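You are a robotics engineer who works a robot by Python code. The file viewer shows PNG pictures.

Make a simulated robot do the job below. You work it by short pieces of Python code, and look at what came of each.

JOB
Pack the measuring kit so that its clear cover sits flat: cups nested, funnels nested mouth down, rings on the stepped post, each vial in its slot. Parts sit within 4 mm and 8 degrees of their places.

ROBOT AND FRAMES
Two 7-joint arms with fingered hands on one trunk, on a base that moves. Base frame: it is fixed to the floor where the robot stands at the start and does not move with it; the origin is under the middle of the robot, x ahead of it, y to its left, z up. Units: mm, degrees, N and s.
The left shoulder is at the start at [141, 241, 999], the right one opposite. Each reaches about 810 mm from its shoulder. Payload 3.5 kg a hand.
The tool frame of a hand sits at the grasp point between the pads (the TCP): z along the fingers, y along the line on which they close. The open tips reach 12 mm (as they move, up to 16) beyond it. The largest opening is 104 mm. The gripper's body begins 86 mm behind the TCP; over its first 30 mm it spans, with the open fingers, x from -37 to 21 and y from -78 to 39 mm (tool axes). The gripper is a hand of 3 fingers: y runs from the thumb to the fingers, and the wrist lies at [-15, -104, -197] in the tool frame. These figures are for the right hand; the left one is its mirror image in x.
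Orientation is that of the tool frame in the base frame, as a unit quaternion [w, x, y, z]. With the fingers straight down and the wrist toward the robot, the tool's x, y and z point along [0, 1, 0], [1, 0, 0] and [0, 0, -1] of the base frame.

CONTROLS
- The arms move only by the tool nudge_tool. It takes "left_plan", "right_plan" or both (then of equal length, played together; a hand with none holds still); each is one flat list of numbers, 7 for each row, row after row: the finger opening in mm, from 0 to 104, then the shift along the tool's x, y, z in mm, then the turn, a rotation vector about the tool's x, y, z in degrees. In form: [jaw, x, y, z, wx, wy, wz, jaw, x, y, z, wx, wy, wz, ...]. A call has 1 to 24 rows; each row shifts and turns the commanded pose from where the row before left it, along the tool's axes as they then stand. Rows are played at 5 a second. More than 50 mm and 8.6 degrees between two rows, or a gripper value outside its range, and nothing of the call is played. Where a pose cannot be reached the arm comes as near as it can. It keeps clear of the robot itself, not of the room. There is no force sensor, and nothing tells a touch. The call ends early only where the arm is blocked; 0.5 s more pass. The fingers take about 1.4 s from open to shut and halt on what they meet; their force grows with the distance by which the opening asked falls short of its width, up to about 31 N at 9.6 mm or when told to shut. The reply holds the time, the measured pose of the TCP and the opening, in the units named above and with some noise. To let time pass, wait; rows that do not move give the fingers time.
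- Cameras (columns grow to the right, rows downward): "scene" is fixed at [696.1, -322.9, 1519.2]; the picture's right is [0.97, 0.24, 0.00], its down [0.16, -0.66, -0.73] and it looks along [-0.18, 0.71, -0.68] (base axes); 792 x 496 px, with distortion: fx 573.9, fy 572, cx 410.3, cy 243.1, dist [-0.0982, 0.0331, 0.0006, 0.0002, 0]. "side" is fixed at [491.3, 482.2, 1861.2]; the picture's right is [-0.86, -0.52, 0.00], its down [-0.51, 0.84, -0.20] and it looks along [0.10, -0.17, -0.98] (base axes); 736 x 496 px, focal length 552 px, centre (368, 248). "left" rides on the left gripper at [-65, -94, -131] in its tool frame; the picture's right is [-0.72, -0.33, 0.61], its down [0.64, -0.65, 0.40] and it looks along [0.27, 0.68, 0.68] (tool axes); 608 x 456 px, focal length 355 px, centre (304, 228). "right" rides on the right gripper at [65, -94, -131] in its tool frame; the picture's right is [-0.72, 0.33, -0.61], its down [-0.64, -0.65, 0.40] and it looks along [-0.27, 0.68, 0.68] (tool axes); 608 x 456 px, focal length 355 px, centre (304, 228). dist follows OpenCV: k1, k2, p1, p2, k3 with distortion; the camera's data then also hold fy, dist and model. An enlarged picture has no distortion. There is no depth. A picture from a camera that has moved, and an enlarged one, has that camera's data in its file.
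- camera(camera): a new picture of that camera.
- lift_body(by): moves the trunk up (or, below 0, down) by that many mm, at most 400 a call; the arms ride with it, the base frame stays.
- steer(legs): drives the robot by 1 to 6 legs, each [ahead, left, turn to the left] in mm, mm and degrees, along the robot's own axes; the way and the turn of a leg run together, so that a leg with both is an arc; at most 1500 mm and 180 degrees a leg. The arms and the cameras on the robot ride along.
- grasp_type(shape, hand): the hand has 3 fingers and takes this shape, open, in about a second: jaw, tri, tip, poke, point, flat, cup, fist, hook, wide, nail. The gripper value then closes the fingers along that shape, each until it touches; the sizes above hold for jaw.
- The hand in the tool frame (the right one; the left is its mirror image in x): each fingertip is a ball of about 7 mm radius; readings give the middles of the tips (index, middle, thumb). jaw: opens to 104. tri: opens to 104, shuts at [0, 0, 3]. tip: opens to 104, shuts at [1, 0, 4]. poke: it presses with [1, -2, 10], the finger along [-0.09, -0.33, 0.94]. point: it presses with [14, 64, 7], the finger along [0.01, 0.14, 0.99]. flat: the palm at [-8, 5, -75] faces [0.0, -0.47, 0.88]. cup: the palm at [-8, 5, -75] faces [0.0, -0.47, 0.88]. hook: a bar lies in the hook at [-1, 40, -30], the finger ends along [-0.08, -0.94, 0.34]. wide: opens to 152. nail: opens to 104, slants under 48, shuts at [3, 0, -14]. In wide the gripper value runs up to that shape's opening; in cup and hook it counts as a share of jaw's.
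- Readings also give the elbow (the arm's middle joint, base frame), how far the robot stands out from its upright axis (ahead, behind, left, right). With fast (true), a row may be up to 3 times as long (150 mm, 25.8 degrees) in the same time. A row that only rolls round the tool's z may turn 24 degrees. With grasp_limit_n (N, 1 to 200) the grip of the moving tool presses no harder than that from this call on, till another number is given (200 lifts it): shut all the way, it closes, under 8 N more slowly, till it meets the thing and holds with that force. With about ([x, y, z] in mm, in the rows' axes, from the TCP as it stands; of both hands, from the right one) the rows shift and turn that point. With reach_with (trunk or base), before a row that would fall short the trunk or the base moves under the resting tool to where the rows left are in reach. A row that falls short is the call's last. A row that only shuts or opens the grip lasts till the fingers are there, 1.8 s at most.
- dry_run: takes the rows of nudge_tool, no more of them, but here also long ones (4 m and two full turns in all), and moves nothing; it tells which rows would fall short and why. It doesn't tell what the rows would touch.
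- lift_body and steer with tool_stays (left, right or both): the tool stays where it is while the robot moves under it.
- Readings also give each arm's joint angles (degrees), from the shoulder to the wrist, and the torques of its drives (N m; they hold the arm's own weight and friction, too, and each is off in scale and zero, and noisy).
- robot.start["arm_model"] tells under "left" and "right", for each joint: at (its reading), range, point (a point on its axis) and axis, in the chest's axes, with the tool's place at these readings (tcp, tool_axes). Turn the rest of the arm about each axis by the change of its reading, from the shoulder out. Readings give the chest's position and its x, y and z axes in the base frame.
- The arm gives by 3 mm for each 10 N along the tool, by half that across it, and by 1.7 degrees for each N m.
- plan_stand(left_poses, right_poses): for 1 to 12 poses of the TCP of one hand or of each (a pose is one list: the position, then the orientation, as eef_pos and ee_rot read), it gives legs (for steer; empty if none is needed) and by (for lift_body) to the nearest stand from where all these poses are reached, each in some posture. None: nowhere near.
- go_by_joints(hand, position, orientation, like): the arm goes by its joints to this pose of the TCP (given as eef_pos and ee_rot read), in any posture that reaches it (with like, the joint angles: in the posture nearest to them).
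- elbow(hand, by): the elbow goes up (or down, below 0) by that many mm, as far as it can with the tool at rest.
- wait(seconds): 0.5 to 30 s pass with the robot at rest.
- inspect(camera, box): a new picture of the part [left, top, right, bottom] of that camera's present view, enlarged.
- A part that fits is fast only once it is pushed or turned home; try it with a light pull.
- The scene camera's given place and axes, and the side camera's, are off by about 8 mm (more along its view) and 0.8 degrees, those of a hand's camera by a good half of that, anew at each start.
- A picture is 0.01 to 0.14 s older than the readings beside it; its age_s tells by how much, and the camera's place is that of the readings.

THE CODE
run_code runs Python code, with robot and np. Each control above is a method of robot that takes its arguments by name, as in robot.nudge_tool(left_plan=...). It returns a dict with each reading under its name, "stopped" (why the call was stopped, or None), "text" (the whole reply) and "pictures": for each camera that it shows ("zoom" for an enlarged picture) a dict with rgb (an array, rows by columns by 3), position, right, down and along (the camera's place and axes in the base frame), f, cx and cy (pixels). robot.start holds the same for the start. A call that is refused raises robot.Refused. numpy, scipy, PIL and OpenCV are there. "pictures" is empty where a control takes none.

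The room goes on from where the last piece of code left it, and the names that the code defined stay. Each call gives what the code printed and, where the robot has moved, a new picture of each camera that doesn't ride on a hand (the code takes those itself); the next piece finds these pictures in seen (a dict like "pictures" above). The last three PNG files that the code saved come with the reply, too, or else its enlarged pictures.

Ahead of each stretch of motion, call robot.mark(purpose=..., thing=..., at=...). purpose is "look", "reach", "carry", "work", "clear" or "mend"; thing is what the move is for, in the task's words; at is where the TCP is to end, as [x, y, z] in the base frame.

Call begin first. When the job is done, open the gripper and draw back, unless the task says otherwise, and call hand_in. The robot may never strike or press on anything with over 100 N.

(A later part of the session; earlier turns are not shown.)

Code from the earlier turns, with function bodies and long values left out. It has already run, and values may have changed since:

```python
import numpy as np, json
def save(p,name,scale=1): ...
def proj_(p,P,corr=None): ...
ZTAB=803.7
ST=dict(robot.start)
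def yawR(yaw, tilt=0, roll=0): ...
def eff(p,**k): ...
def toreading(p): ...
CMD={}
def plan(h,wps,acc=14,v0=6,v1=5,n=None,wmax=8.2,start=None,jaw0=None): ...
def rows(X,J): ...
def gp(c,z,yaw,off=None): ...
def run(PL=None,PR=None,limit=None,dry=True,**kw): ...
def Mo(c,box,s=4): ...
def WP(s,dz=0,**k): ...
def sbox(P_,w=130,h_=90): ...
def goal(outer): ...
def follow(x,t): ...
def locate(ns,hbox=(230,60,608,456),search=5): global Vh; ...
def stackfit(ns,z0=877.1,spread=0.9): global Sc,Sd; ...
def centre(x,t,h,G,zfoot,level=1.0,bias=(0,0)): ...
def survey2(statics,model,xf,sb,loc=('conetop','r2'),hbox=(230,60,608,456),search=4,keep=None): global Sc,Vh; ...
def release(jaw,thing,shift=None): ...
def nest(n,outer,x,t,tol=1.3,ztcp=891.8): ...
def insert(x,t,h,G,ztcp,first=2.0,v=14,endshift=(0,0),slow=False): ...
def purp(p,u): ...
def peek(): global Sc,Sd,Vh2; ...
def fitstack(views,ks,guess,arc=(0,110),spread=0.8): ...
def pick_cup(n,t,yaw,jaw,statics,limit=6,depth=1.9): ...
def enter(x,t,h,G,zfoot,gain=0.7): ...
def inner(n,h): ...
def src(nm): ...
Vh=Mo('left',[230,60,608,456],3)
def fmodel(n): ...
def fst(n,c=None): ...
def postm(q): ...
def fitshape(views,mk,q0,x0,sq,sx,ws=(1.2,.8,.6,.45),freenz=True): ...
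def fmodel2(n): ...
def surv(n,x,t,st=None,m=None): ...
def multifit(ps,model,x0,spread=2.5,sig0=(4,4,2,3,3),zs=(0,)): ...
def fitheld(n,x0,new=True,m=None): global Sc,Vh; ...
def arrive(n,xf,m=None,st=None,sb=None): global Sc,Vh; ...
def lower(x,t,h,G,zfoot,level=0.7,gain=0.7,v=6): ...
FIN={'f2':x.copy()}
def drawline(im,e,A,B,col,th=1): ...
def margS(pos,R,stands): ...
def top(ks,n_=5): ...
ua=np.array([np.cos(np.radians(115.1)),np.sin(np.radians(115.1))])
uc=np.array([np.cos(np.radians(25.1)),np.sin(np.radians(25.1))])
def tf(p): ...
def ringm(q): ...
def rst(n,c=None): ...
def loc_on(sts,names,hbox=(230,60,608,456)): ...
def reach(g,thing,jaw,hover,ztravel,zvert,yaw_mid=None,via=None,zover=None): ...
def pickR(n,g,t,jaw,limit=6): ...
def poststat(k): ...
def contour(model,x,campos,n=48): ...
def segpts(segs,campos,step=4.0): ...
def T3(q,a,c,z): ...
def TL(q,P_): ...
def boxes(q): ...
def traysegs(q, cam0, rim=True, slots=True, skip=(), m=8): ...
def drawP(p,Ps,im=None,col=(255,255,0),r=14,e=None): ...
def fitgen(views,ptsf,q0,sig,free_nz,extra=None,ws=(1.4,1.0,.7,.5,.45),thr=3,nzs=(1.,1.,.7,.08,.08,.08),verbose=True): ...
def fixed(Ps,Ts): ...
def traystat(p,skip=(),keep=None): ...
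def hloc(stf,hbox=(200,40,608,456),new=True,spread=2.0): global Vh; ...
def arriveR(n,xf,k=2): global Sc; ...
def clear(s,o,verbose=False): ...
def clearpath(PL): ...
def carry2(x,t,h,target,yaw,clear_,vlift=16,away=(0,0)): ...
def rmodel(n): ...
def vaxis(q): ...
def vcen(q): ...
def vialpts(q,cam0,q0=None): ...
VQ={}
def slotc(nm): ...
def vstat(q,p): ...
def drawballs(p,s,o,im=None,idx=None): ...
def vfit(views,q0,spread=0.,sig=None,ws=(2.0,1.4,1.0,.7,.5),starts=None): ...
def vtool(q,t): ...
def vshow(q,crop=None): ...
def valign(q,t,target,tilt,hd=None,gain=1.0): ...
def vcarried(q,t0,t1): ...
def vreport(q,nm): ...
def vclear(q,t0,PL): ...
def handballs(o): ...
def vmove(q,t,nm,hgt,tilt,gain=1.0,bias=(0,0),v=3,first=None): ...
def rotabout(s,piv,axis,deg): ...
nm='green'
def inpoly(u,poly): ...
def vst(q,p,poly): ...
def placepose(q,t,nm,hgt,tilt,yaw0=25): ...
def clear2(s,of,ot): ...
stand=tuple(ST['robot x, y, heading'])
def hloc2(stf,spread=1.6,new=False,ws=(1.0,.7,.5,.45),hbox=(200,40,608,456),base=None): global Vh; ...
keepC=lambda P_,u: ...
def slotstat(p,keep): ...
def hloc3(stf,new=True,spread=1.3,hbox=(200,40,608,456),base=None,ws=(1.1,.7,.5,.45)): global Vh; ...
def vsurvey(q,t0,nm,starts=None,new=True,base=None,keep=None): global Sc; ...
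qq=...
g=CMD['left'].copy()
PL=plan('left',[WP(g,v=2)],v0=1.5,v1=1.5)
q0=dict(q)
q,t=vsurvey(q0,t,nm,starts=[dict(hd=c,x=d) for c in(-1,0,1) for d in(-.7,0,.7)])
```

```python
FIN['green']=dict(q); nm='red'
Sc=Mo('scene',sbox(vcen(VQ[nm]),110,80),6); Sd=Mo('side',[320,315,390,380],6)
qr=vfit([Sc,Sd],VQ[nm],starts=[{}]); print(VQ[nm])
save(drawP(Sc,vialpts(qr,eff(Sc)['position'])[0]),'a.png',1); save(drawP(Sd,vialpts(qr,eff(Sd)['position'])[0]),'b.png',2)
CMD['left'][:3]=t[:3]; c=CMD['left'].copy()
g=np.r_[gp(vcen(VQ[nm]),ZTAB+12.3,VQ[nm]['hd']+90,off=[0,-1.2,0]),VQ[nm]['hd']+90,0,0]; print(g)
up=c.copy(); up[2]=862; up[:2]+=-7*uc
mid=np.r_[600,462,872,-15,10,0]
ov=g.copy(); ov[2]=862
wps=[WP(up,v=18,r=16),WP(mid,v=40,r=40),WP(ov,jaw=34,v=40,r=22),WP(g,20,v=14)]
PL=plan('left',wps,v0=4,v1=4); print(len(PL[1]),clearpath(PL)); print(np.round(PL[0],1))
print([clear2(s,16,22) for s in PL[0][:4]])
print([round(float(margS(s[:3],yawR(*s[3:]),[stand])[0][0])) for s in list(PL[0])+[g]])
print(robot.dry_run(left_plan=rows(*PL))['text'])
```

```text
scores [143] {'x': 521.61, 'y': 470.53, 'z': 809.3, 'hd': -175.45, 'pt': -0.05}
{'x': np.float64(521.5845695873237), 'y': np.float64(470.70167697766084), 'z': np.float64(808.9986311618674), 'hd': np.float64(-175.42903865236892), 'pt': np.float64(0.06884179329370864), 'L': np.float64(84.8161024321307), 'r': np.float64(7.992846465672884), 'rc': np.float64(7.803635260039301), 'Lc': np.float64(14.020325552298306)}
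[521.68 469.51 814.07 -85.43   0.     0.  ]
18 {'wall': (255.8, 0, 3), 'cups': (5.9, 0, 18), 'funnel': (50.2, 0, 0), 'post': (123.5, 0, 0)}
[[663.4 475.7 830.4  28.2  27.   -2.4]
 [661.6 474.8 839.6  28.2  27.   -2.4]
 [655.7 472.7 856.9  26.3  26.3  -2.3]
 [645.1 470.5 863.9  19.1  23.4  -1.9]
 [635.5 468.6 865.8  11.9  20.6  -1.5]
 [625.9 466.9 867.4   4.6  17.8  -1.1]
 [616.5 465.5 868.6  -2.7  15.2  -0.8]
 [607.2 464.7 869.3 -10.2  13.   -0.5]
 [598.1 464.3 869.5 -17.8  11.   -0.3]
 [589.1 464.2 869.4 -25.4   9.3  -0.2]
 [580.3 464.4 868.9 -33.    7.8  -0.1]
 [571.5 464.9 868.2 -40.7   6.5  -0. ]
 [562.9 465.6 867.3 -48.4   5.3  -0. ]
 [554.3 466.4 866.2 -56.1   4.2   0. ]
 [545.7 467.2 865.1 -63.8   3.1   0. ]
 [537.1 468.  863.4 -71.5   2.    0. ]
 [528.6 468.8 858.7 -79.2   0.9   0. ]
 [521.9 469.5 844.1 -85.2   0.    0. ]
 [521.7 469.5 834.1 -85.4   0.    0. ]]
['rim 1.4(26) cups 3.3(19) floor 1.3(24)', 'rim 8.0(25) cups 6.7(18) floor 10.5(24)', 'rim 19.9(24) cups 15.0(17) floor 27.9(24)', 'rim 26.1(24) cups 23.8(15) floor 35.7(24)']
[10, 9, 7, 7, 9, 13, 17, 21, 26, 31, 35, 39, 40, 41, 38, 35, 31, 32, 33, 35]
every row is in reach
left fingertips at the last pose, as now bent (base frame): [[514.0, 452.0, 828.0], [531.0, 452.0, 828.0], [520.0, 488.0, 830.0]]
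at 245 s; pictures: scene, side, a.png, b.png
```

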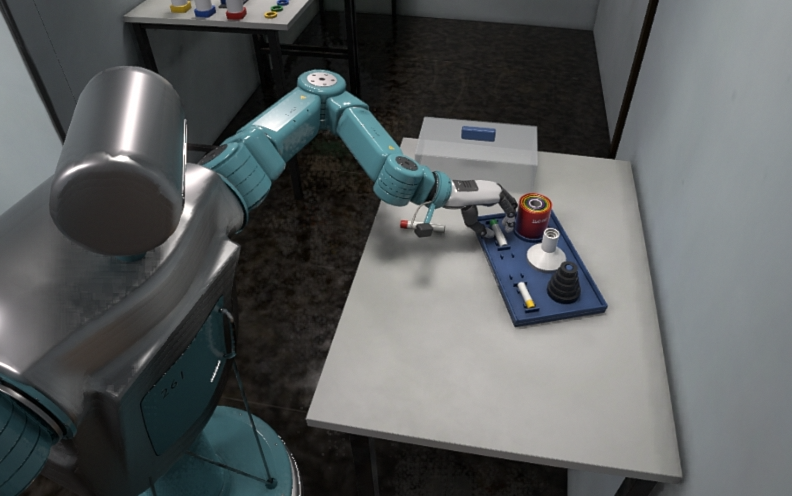

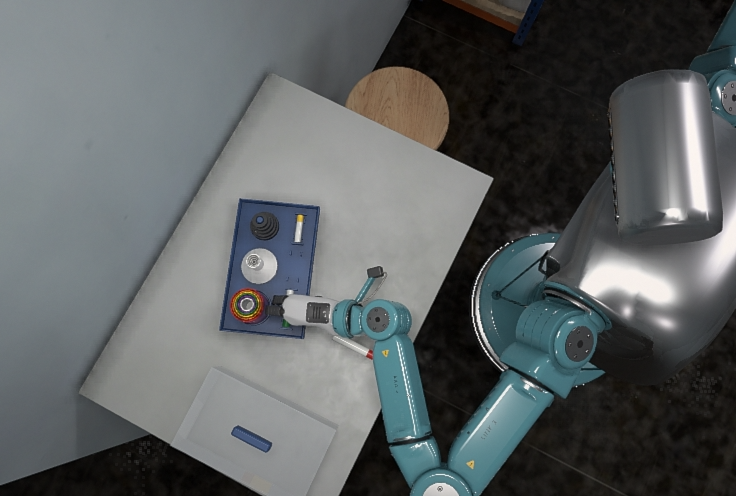

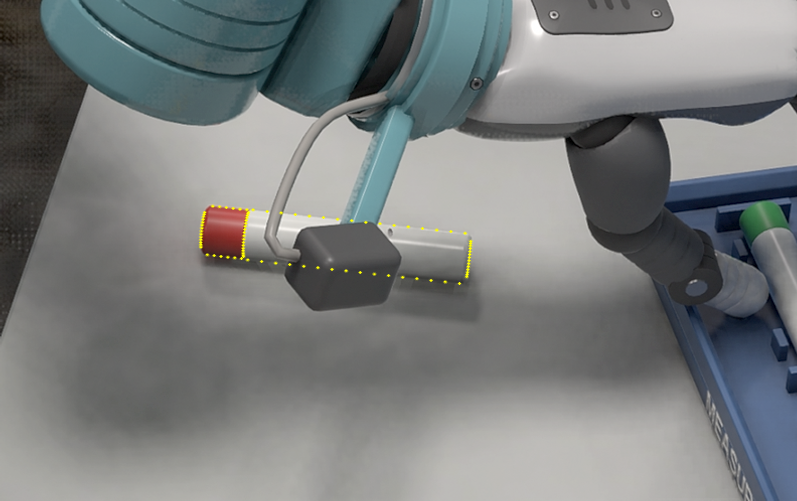

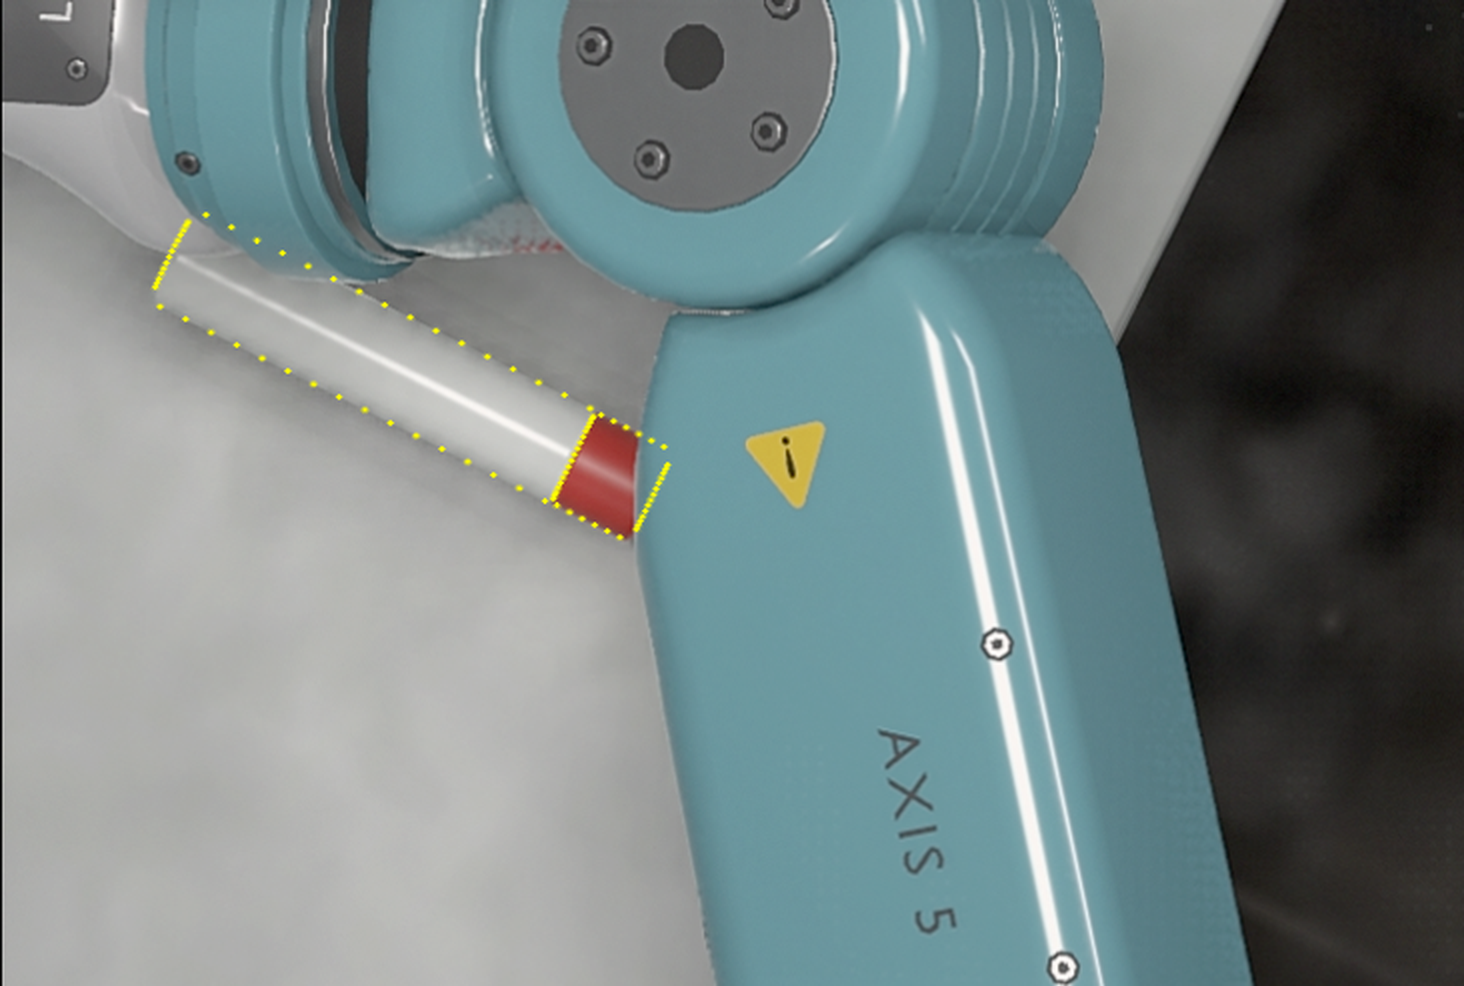

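```python
robot.mark(purpose='reach',thing='red vial',at=list(toreading(g[:3])))
run(PL); print(ST['left_fingertips'])
t,st=hloc3(lambda p:[vstat(VQ['red'],p),traystat(p,skip=('near',))],hbox=(0,0,608,456))
im=drawP(Vh,np.vstack([s[0](0,0)[0] for s in st])); save(im,'a.png',0.7)
```

```text
left t 248.9 cmd [521.68 469.51 834.07 -85.43   0.     0.  ] meas-cmd [-0.51  1.81 -2.77  0.   -0.35 -0.21] w 32.4 
   q [138.7, 101.7, -107.2, 107.3, 123.0, -90.5, -70.1] elbow [255.9, 601.1, 971.6] chest z 1002.5
[[-9.0, 23.9, 4.0], [8.1, 24.5, 3.6], [0.4, -24.5, 2.2]]
   located [257, 220, 219, 215, 214, 212, 204, 195, 191] [520.74 468.73 832.06 -85.41  -0.29  -0.13] tool-cmd [-0.94 -0.78 -2.01  0.02 -0.29 -0.13] nz [ 0.68 -1.81 -0.61  0.03 -0.04 -0.01]
at 249 s; pictures: scene, side, a.png
```

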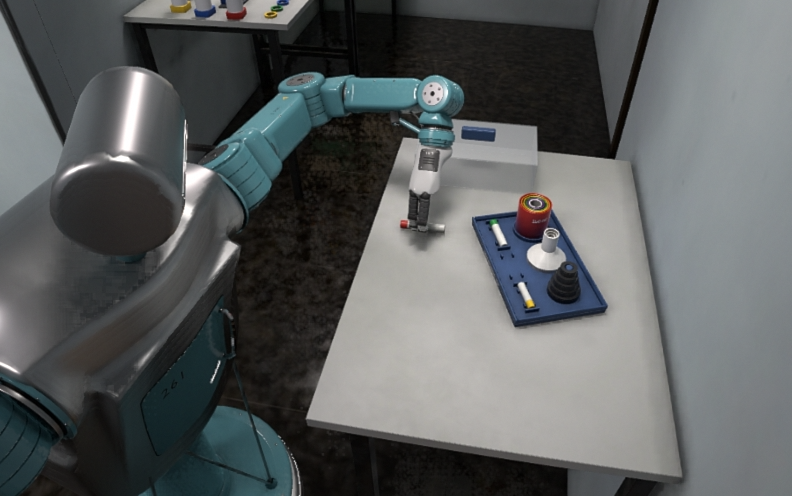

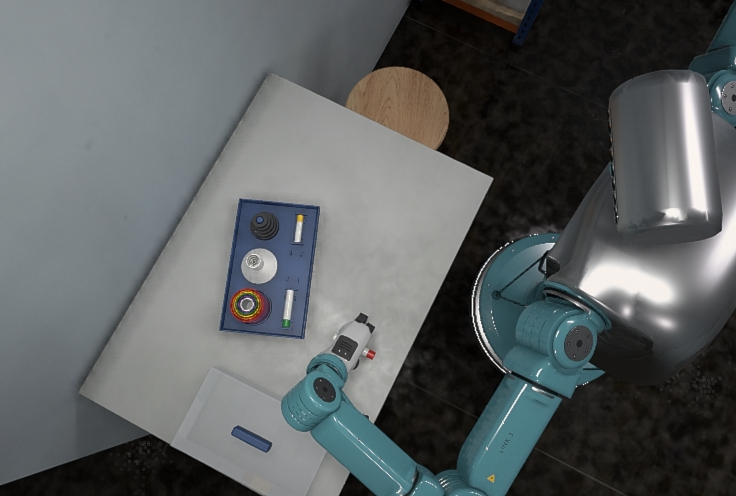

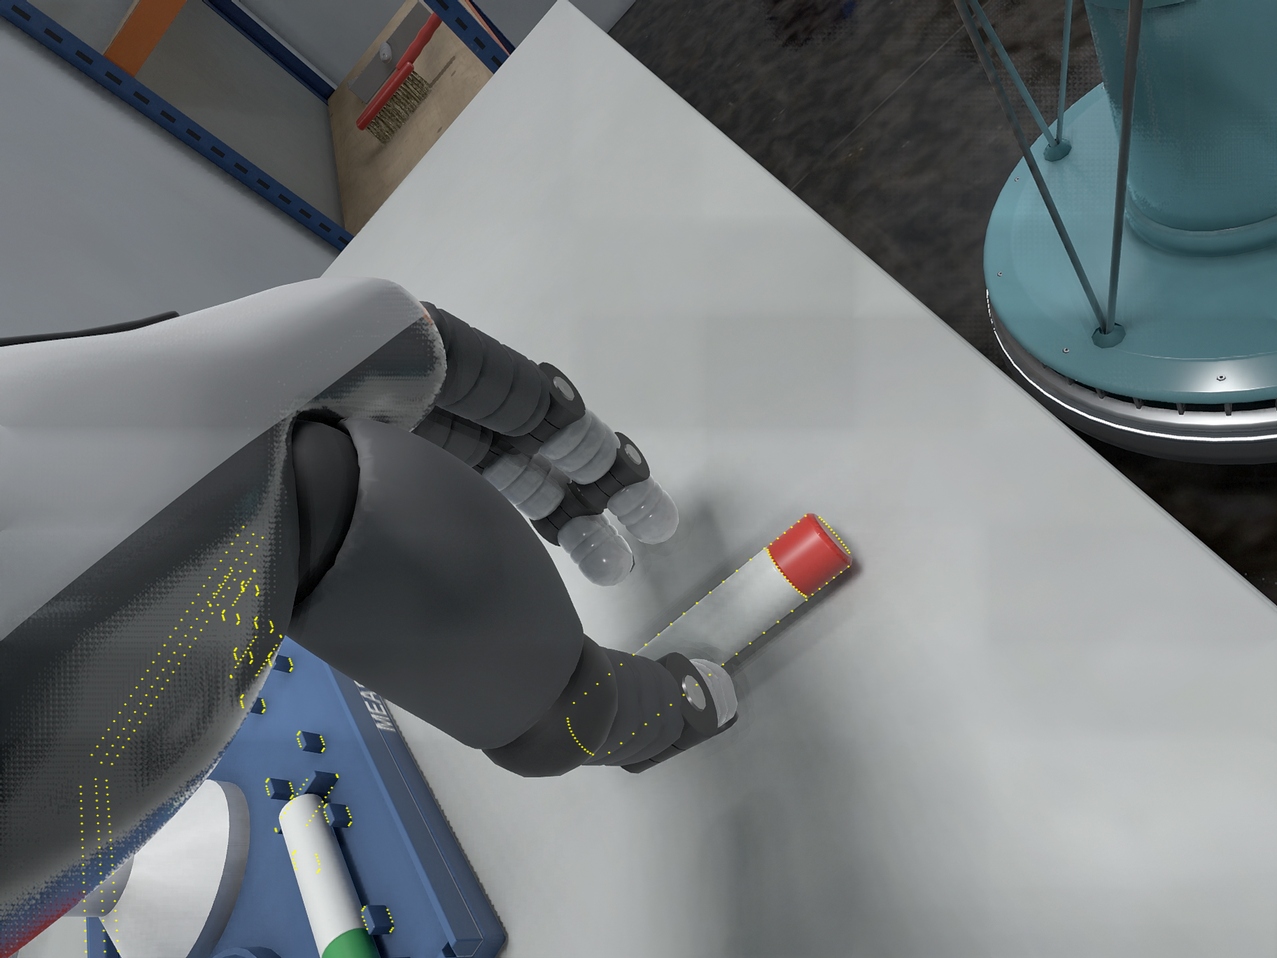

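```python
CMD['left'][:3]=t[:3]
PL=plan('left',[WP(g,v=9)],v0=4,v1=2); print(len(PL[1]))
run(PL); print(ST['left_fingertips'])
HP0=np.array([[0,340],[170,310],[360,275],[430,295],[580,365],[660,440],[690,520],[640,590],[590,630],[700,650],[745,700],[630,780],[520,785],[290,645],[210,785],[0,958]])/0.7
keep0=lambda P_,u:~inpoly(u,HP0)
def vst2(q,p,keep):
    Ps,Ts,_=vialpts(q,eff(p)['position']); ok=keep(Ps,proj_(eff(p),Ps)); return fixed(Ps[ok],Ts[ok])
t,st=hloc3(lambda p:[vst2(VQ['red'],p,keep0),traystat(p,skip=('near',),keep=keep0),vst2(FIN['green'],p,lambda P_,u:keep0(P_,u)&(u[:,1]<1350))],hbox=(0,0,608,456))
im=drawP(Vh,np.vstack([s[0](0,0)[0] for s in st])); save(im,'a.png',0.7); vtool(VQ['red'],t)
```

```text
3
left t 249.8 cmd [521.68 469.51 814.07 -85.43   0.     0.  ] meas-cmd [ 1.09  1.91 -0.57  0.12 -0.35 -0.21] w 32.4 
   q [136.9, 101.9, -109.0, 107.2, 122.2, -87.7, -72.2] elbow [253.1, 599.2, 971.4] chest z 1002.5
[[-9.0, 23.9, 4.0], [8.1, 24.5, 3.6], [0.4, -24.5, 2.2]]
   located [181, 180, 158, 140, 138, 131, 125, 124, 110] [522.4  469.18 814.99 -85.4   -0.15  -0.19] tool-cmd [ 0.72 -0.33  0.92  0.03 -0.15 -0.19] nz [ 0.45 -0.74  1.26  0.01 -0.03  0.08]
   vial in tool [-0.67 -1.57  5.99] axis off (y,z) deg [ 0.03 -0.13]
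at 250 s; pictures: scene, side, a.png
```

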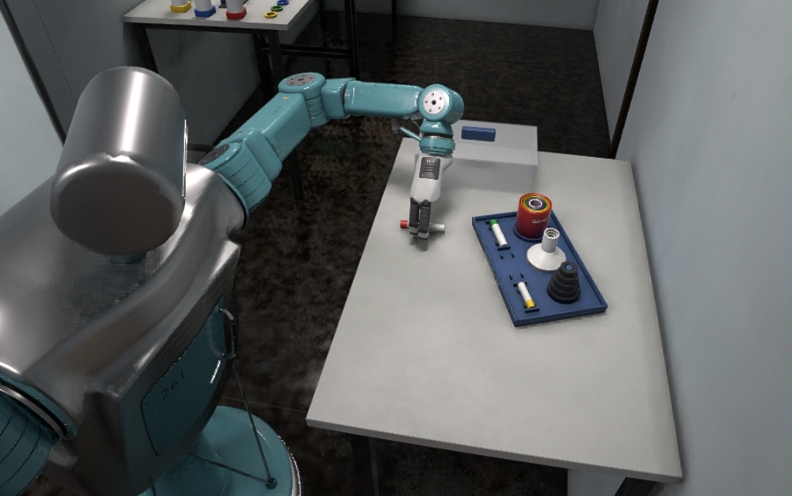

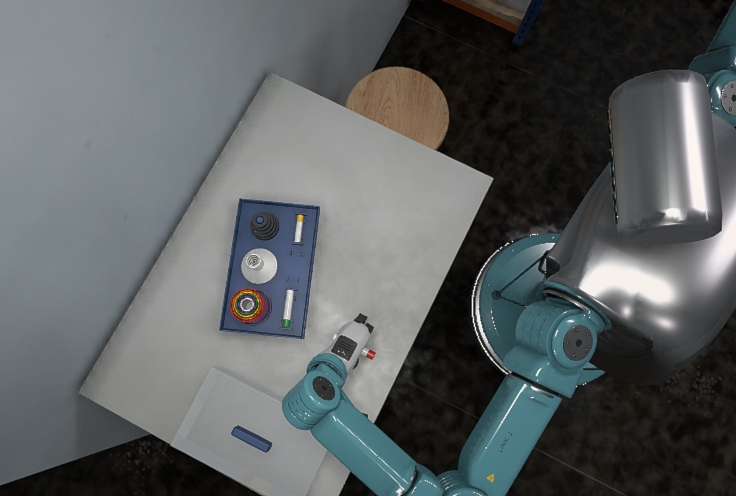

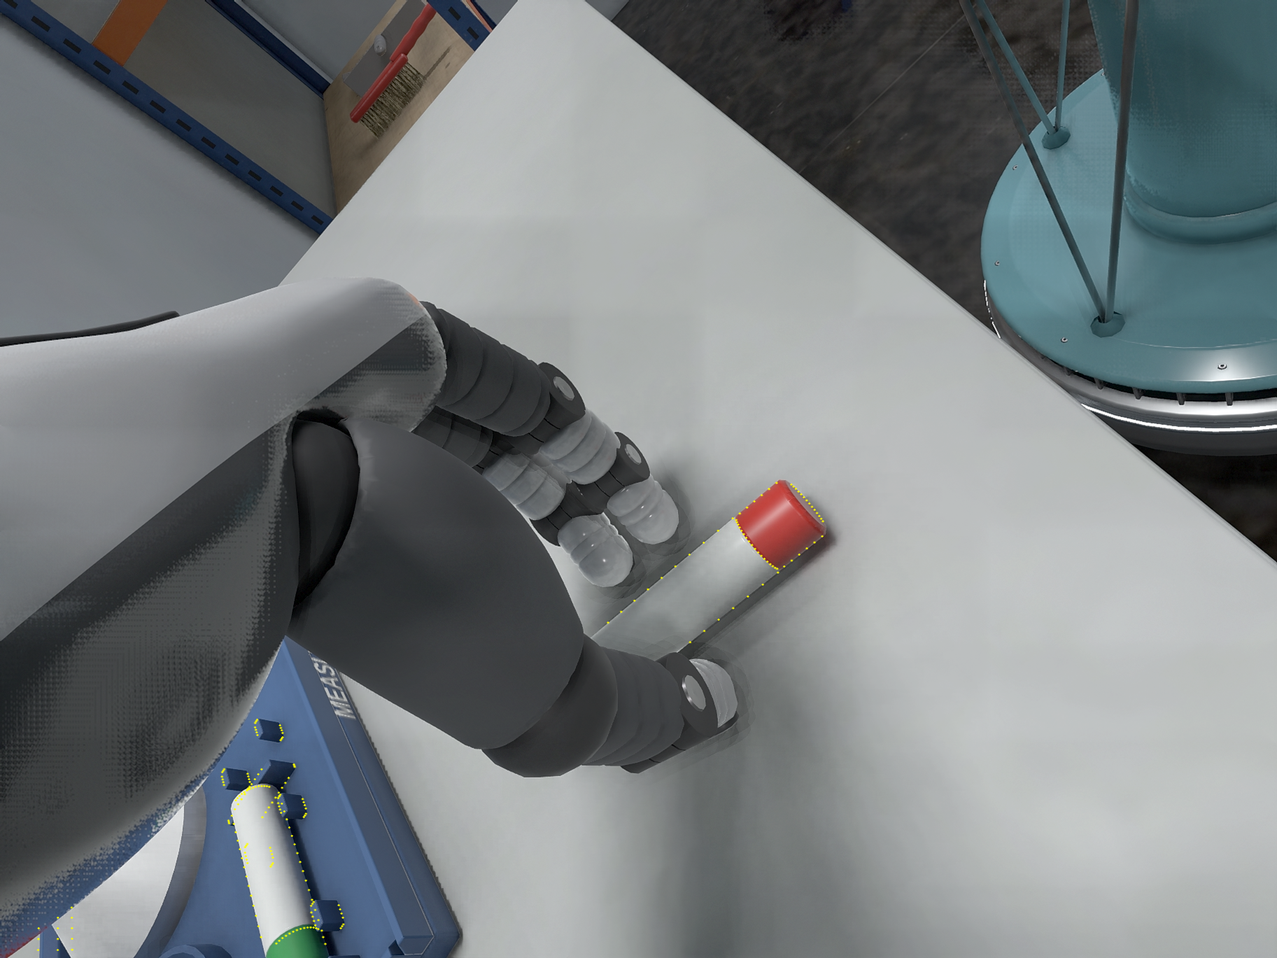

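```python
CMD['left'][:3]=t[:3]; c=CMD['left'].copy(); s=c.copy(); s[2]-=0.9; s[0]-=0.5
run((np.array([c,s,s]),[34,0]),limit=6,dry=False); print(ST['left_fingertips'])
t,st=hloc3(lambda p:[traystat(p,skip=('near',),keep=keep0),vst2(FIN['green'],p,lambda P_,u:keep0(P_,u)&(u[:,1]<1350))],hbox=(0,0,608,456),spread=1.0)
Sc=Mo('scene',sbox(vcen(VQ[nm]),110,80),6); Sd=Mo('side',[320,315,390,380],6)
q=vfit([Vh,Sc,Sd],VQ[nm],starts=[dict(hd=b,y=c) for b in(-4,-1.5,1) for c in(-1.5,0,1.5,3)]); vtool(q,t); vshow(q,crop=(700,550,1350,1150))
```

```text
left t 251.3 cmd [521.9  469.18 814.09 -85.43   0.     0.  ] meas-cmd [-0.43  1.84 -0.39  0.12 -0.35 -0.21] w 10.6 
   q [136.8, 102.0, -109.0, 107.3, 122.2, -87.6, -72.2] elbow [253.1, 599.2, 971.4] chest z 1002.5
[[-8.5, 11.6, 4.2], [8.8, 11.9, 3.4], [0.3, -15.6, 2.8]]
   located [127, 125, 123, 115, 111, 105, 82, 82, 80] [521.68 470.34 813.7  -85.42  -0.19  -0.02] tool-cmd [-0.22  1.16 -0.39  0.01 -0.19 -0.02] nz [-0.32  1.23  1.33 -0.04  0.05 -0.03]
   scores [197, 189, 181, 175, 173, 172] {'x': 521.75, 'y': 471.28, 'z': 809.3, 'hd': -176.52, 'pt': -0.36}
   vial in tool [ 0.15 -0.92  4.4 ] axis off (y,z) deg [ 1.1  -0.39]
at 251 s; pictures: scene, side, a.png, b.png
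```

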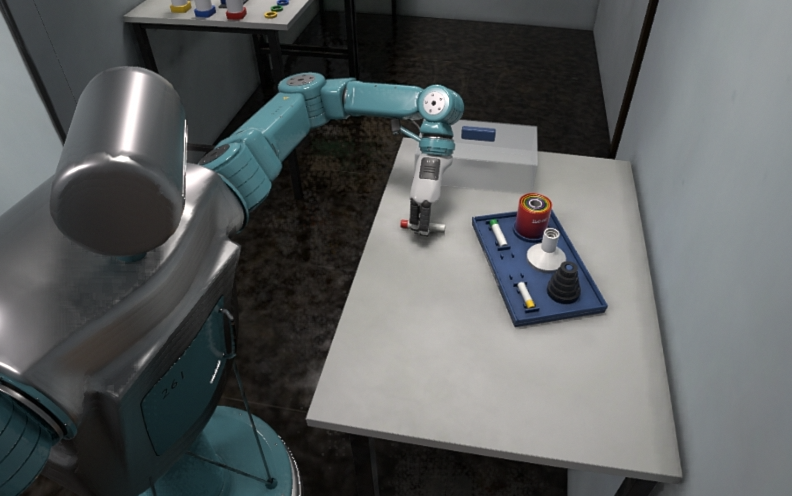

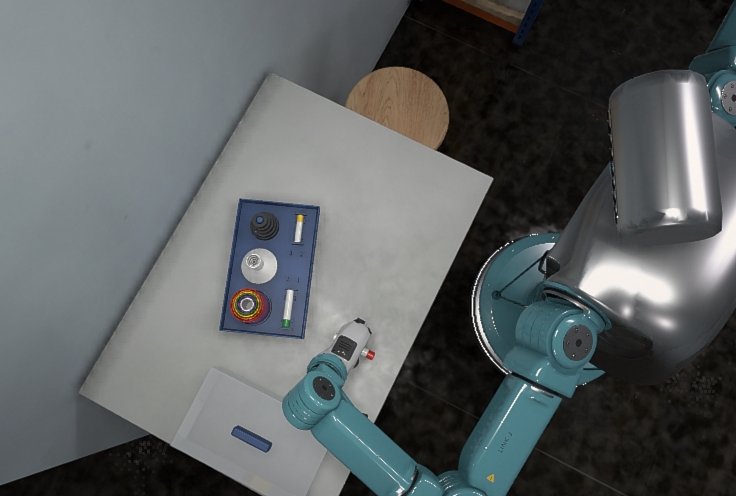

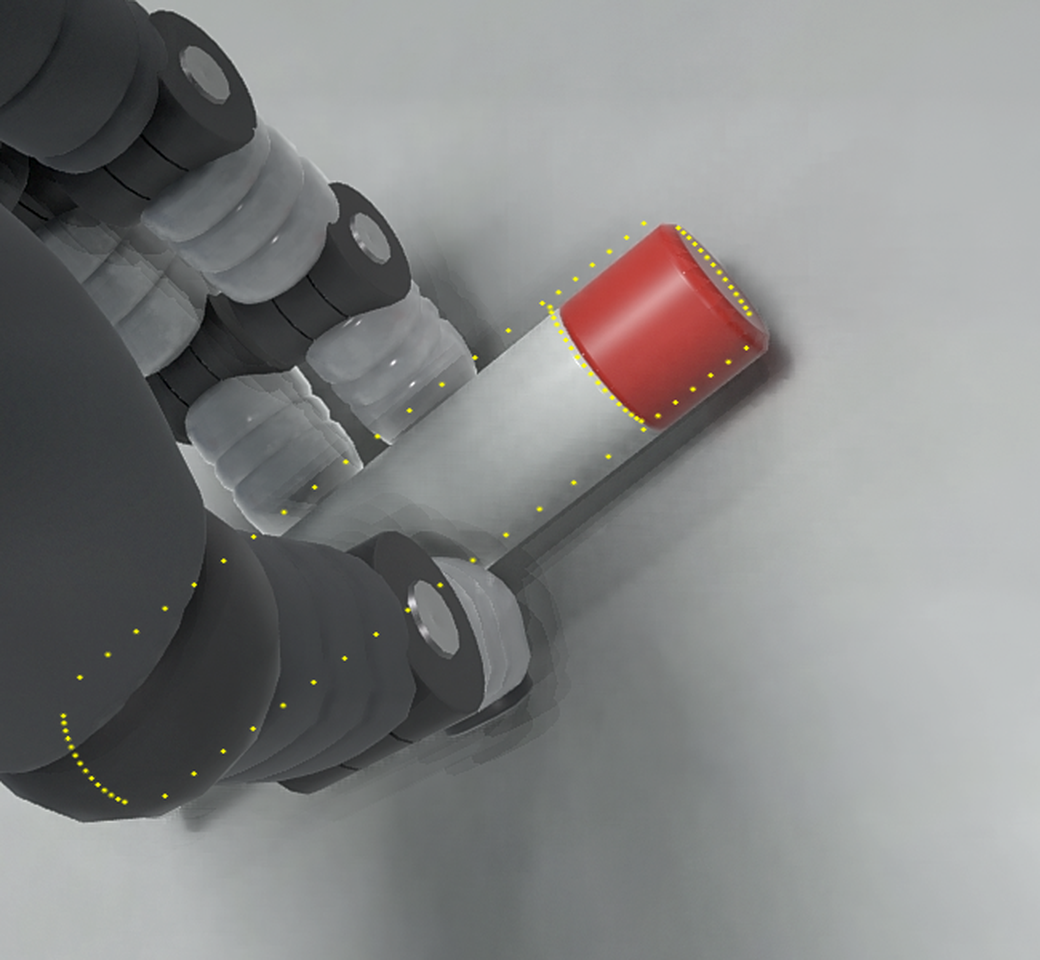

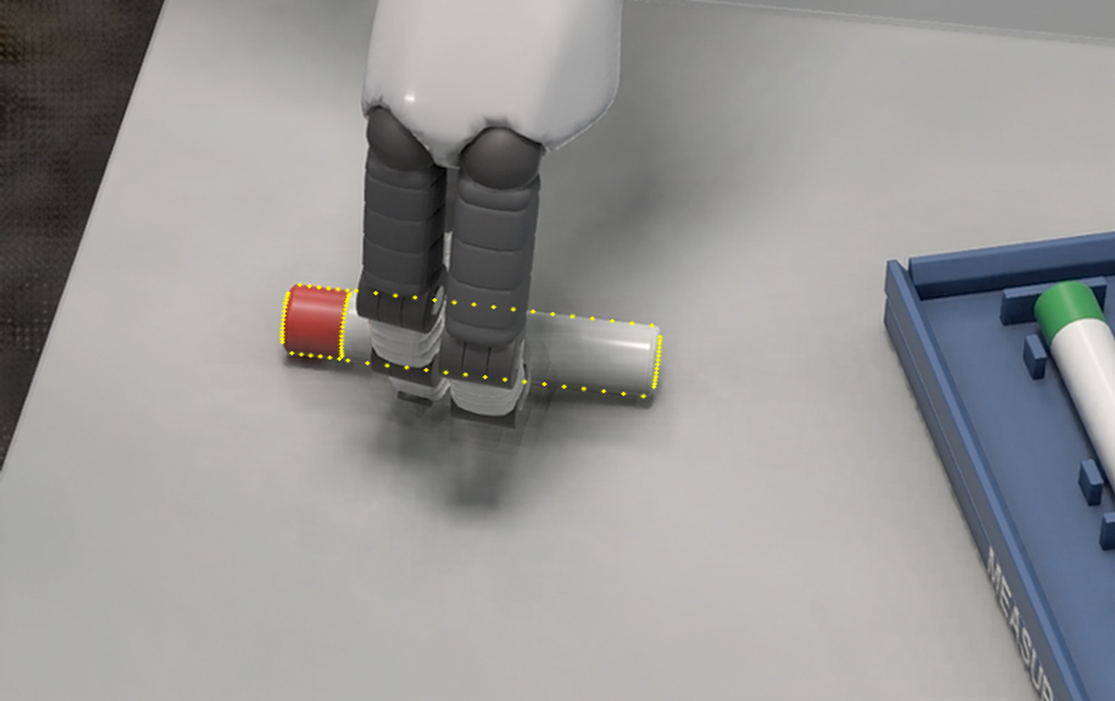

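```python
t=CMD['left'].copy(); vtool(q,t)
for tl in(0,4,8,12):
    g=placepose(q,t,nm,1.5,tl); print(tl,g,clear(g,10),clear(g,24)['funnel'],clear2(g,10,17),clear2(g,20,26))
gB=placepose(q,t,nm,1.5,6); hv=gB.copy(); hv[2]+=18
c=CMD['left'].copy(); up=c.copy(); up[2]=858; up[3]+=3
w2=hv.copy(); w2[:3]+=np.r_[-8*uc,20]; w2[3]-=3
PL=plan('left',[WP(up,v=16,r=22),WP(w2,v=35,r=18),WP(hv,v=9)],v0=3,v1=3)
print(np.round(PL[0],1)); print(clearpath((PL[0],[10]*len(PL[1]))),vclear(q,t,PL))
print([round(float(margS(s[:3],yawR(*s[3:]),[stand])[0][0])) for s in list(PL[0])+[gB]])
print(robot.dry_run(left_plan=rows(*PL))['text'])
```

```text
vial in tool [ 0.02 -2.11  4.79] axis off (y,z) deg [ 1.09 -0.36]
0 [700.88 401.38 824.94  26.22  -0.01  -0.36] {'wall': (206.8, 19), 'cups': (40.2, 21), 'funnel': (-0.5, 19), 'post': (41.0, 3)} (-4.0, 19) rim 9.6(25) cups 40.2(21) floor 2.6(12) rim 5.9(25) cups 39.5(19) floor 2.6(12)
4 [700.57 401.24 825.07  26.22   3.99  -0.44] {'wall': (209.3, 19), 'cups': (41.0, 19), 'funnel': (2.1, 19), 'post': (41.9, 3)} (-1.4, 19) rim 8.7(25) cups 41.0(19) floor 2.7(24) rim 4.7(25) cups 40.2(19) floor 2.4(24)
8 [700.26 401.09 825.18  26.23   7.99  -0.52] {'wall': (211.9, 19), 'cups': (41.9, 19), 'funnel': (4.9, 19), 'post': (43.0, 3)} (1.5, 19) rim 7.1(26) cups 41.9(19) floor 1.8(24) rim 3.6(25) cups 41.1(19) floor 1.1(24)
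12 [699.93 400.94 825.27  26.25  11.99  -0.6 ] {'wall': (214.8, 19), 'cups': (43.0, 19), 'funnel': (8.0, 19), 'post': (44.1, 3)} (4.5, 19) rim 5.5(26) cups 43.0(19) floor 0.8(24) rim 2.2(26) cups 42.0(19) floor -0.1(24)
[[521.9 469.2 814.1 -85.4   0.    0. ]
 [521.9 469.2 822.4 -84.9   0.    0. ]
 [522.  469.2 838.3 -83.7   0.   -0. ]
 [529.5 466.  854.9 -78.    0.3  -0. ]
 [542.1 460.7 858.6 -69.9   0.7  -0.1]
 [555.2 455.3 859.  -61.9   1.2  -0.1]
 [568.2 449.9 859.4 -53.9   1.6  -0.1]
 [581.3 444.4 859.8 -45.8   2.1  -0.2]
 [594.3 439.  860.2 -37.8   2.5  -0.2]
 [607.3 433.6 860.6 -29.7   3.   -0.2]
 [620.4 428.1 860.9 -21.7   3.4  -0.3]
 [633.4 422.7 861.3 -13.6   3.9  -0.3]
 [646.4 417.3 861.7  -5.6   4.4  -0.3]
 [659.5 411.8 862.1   2.4   4.8  -0.4]
 [672.5 406.4 862.5  10.5   5.3  -0.4]
 [685.7 401.4 861.3  18.5   5.7  -0.5]
 [697.  399.9 851.4  24.7   6.   -0.5]
 [700.4 401.2 843.1  26.2   6.   -0.5]]
{'wall': (210.6, 16, 19), 'cups': (41.5, 16, 19), 'funnel': (4.2, 16, 19), 'post': (47.6, 16, 3)} (array([ 40.6,  28.4,  40.8, 801. ]), array([801., 809., 825., 842., 846., 846., 846., 847., 847., 848., 848., 848., 849., 849., 850., 848., 838., 830.]))
[35, 35, 33, 32, 37, 41, 45, 41, 38, 34, 31, 29, 27, 26, 27, 30, 33, 34, 33]
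every row is in reach
left fingertips at the last pose, as now bent (base frame): [[716.0, 399.0, 838.0], [708.0, 415.0, 838.0], [688.0, 395.0, 837.0]]
at 251 s; pictures: scene, side
```

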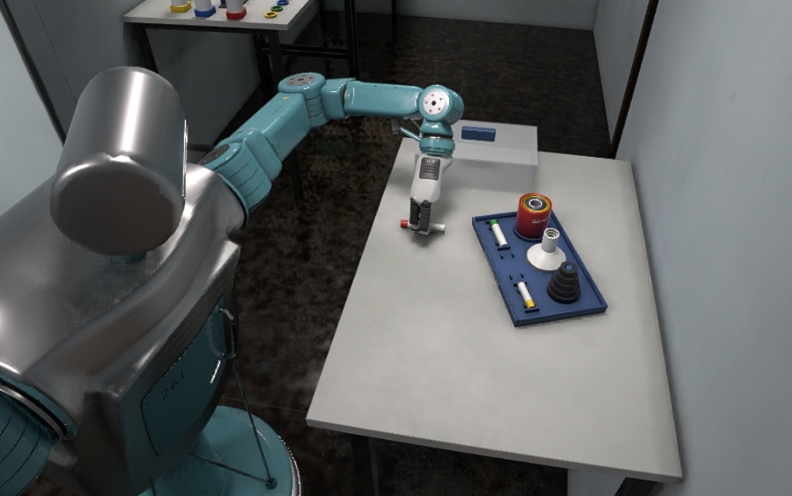

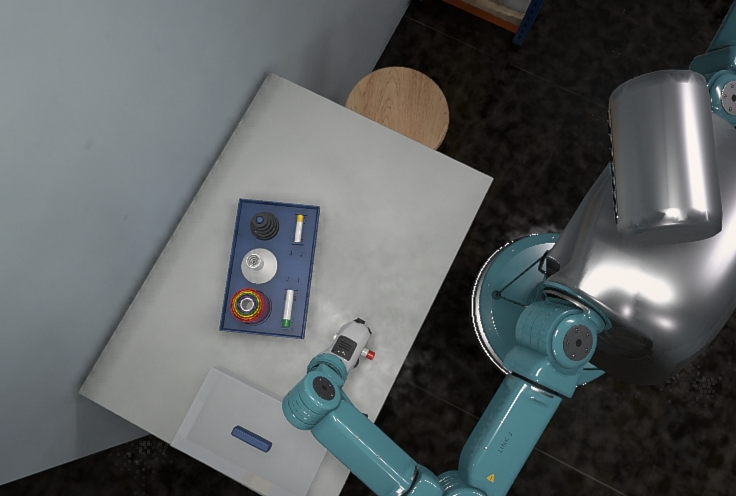

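```python
gB=placepose(q,t,nm,2.2,12); hv=gB.copy(); hv[:3]+=np.r_[-1.5*uc,16]
w2=hv.copy(); w2[:3]+=np.r_[-8*uc,20]; w2[3]-=3
PL=plan('left',[WP(up,v=16,r=22),WP(w2,v=35,r=18),WP(hv,v=9)],v0=3,v1=3)
print(clearpath((PL[0],[10]*len(PL[1]))),vclear(q,t,PL))
robot.mark(purpose='carry',thing='red vial',at=list(toreading(gB[:3])))
run(PL); print(ST['left_fingertips'])
HP1=np.array([[0,300],[220,420],[345,560],[420,670],[520,570],[600,680],[435,800],[435,880],[300,925],[150,955],[0,890]])
keepB=lambda P_,u:~inpoly(u,HP1)
q,t=vsurvey(q,t,nm,keep=keepB)
```

```text
{'wall': (216.2, 16, 19), 'cups': (43.8, 16, 19), 'funnel': (10.8, 16, 19), 'post': (49.8, 16, 3)} (array([ 41.5,  29.2,  42.1, 801. ]), array([801., 809., 825., 842., 845., 846., 846., 846., 847., 847., 847., 847., 848., 848., 848., 847., 837., 829.]))
left t 255.2 cmd [698.58 400.3  841.97  26.25  11.99  -0.6 ] meas-cmd [-0.16  2.02 -3.07 -0.06 -0.27  0.44] w 9.8 
   q [127.2, 73.6, -106.9, 125.8, 45.0, -82.4, 87.4] elbow [385.3, 568.0, 1025.5] chest z 1005.7
[[-8.7, 11.0, 5.2], [8.0, 10.6, 3.7], [0.3, -15.6, 2.8]]
   located [288, 261, 257, 245, 226, 226, 225, 217, 209] [698.56 400.94 840.7   26.05  11.98   0.02] tool-cmd [-0.02  0.64 -1.27 -0.2  -0.02  0.62] nz [-0.26 -1.22 -0.38 -0.01  0.08  0.06]
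   expected   slot off: along 0.64 across -1.25 above seat 16.93 yaw -0.07 pitch -0.60
   scores [146, 143, 142, 142, 142, 141] {'x': 697.84, 'y': 400.32, 'z': 835.18, 'hd': -64.89, 'pt': -1.44}
   vial in tool [-0.25 -2.04  5.21] axis off (y,z) deg [ 1.22 -1.2 ]
   slot off: along 0.38 across -1.09 above seat 16.53 yaw -0.02 pitch -1.44
at 255 s; pictures: scene, side, a.png, b.png
```

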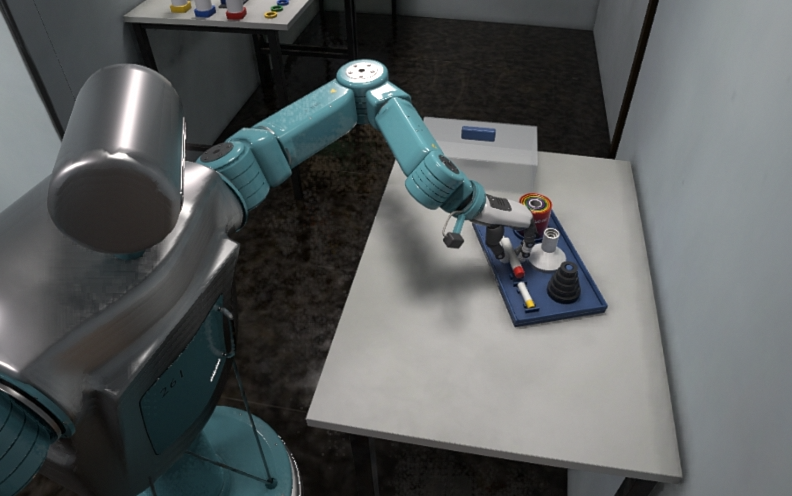

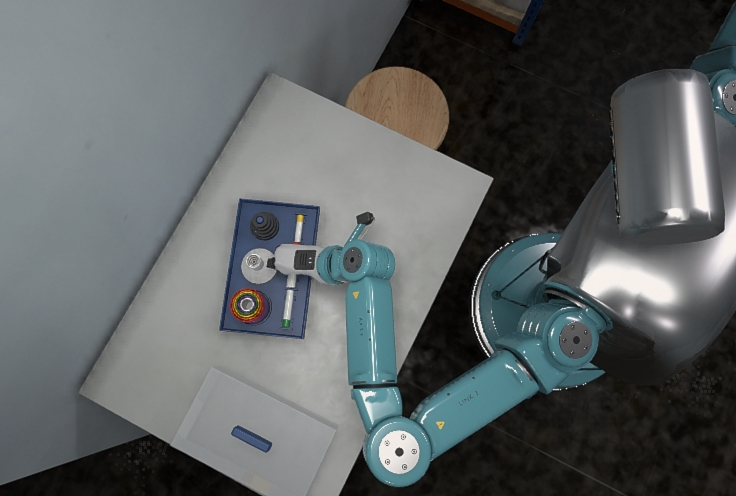

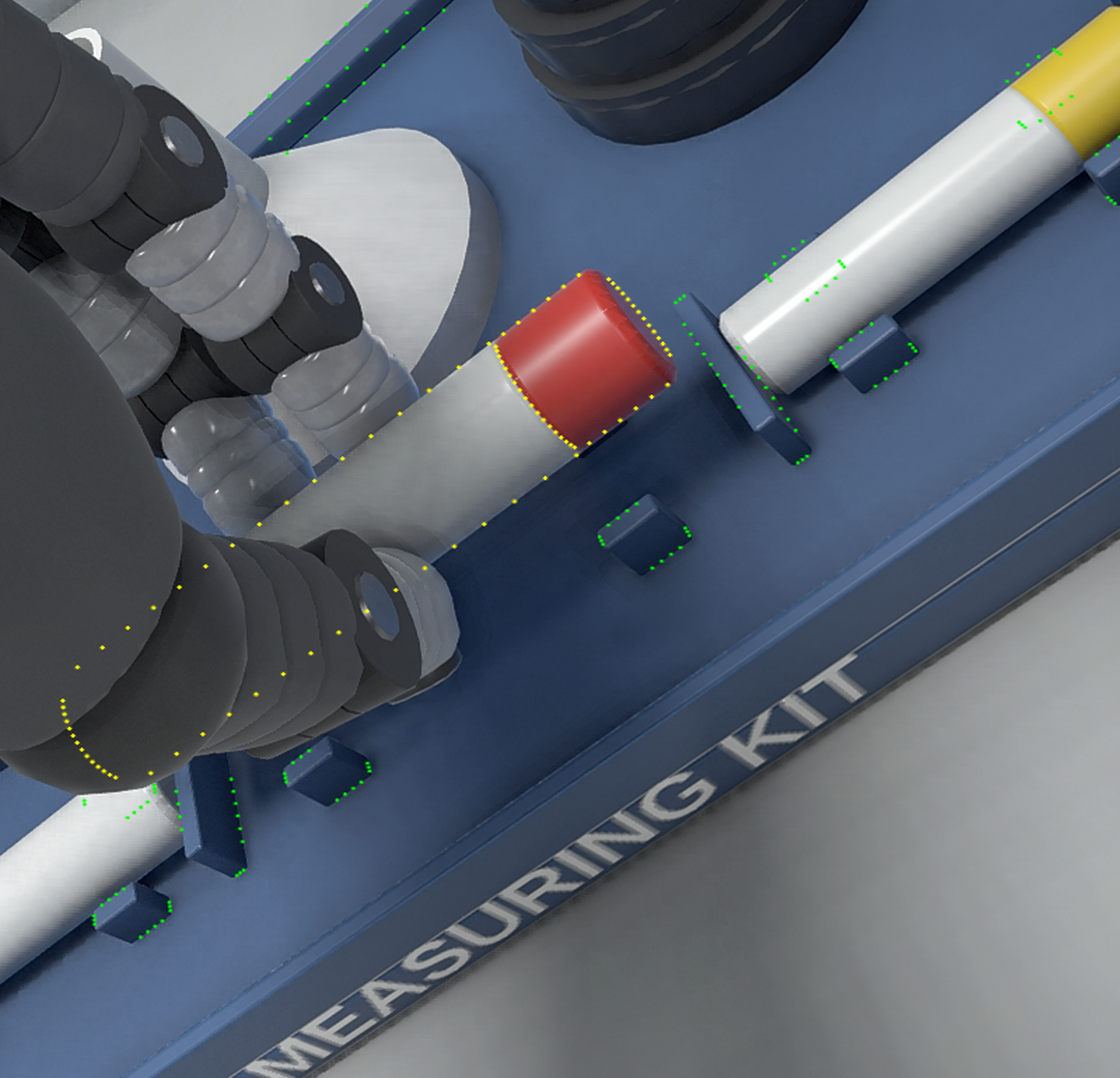

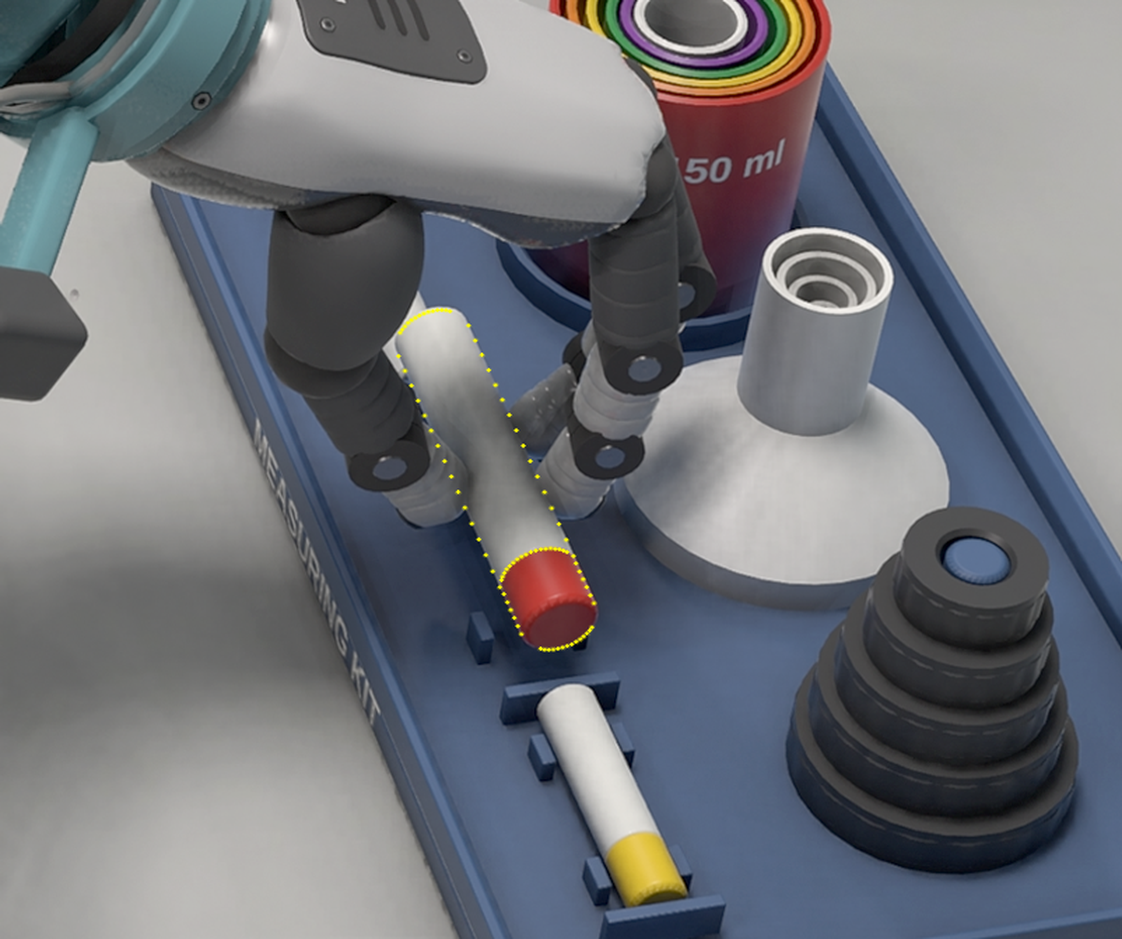

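```python
vmove(q,t,nm,10.8,12,v=3)
q,t=vsurvey(q,t,nm,keep=keepB,starts=[dict(pt=c,y=d) for c in(-1.5,0,1.5) for d in(-.7,0,.7)])
```

```text
{'wall': (214.5, 1, 19), 'cups': (41.4, 1, 19), 'funnel': (7.4, 1, 19), 'post': (46.7, 1, 3)}
left t 255.9 cmd [699.65 401.19 834.96  26.57  11.96  -2.07] meas-cmd [ 1.97  1.43 -0.26 -0.23 -0.1   0.36] w 10.0 
   q [126.2, 74.4, -106.9, 125.9, 43.9, -80.5, 88.6] elbow [384.0, 569.3, 1018.5] chest z 1005.6
[[-9.2, 10.8, 3.7], [7.6, 11.7, 4.0], [0.3, -15.6, 2.8]]
   located [260, 259, 222, 213, 213, 208, 203, 199, 181] [699.76 401.11 835.38  26.36  12.06  -1.52] tool-cmd [ 0.12 -0.08  0.42 -0.21  0.1   0.55] nz [-1.39 -1.   -0.5  -0.07  0.1  -0.13]
   expected   slot off: along -0.13 across 0.08 above seat 11.21 yaw -0.03 pitch 0.06
   scores [145, 145, 145, 145, 145, 145] {'x': 698.94, 'y': 400.21, 'z': 830.29, 'hd': -65.7, 'pt': 0.91}
   vial in tool [-0.31 -2.17  4.75] axis off (y,z) deg [ 1.83 -0.2 ]
   slot off: along -0.19 across -0.14 above seat 11.65 yaw -0.83 pitch 0.91
at 256 s; pictures: scene, side, a.png, b.png
```

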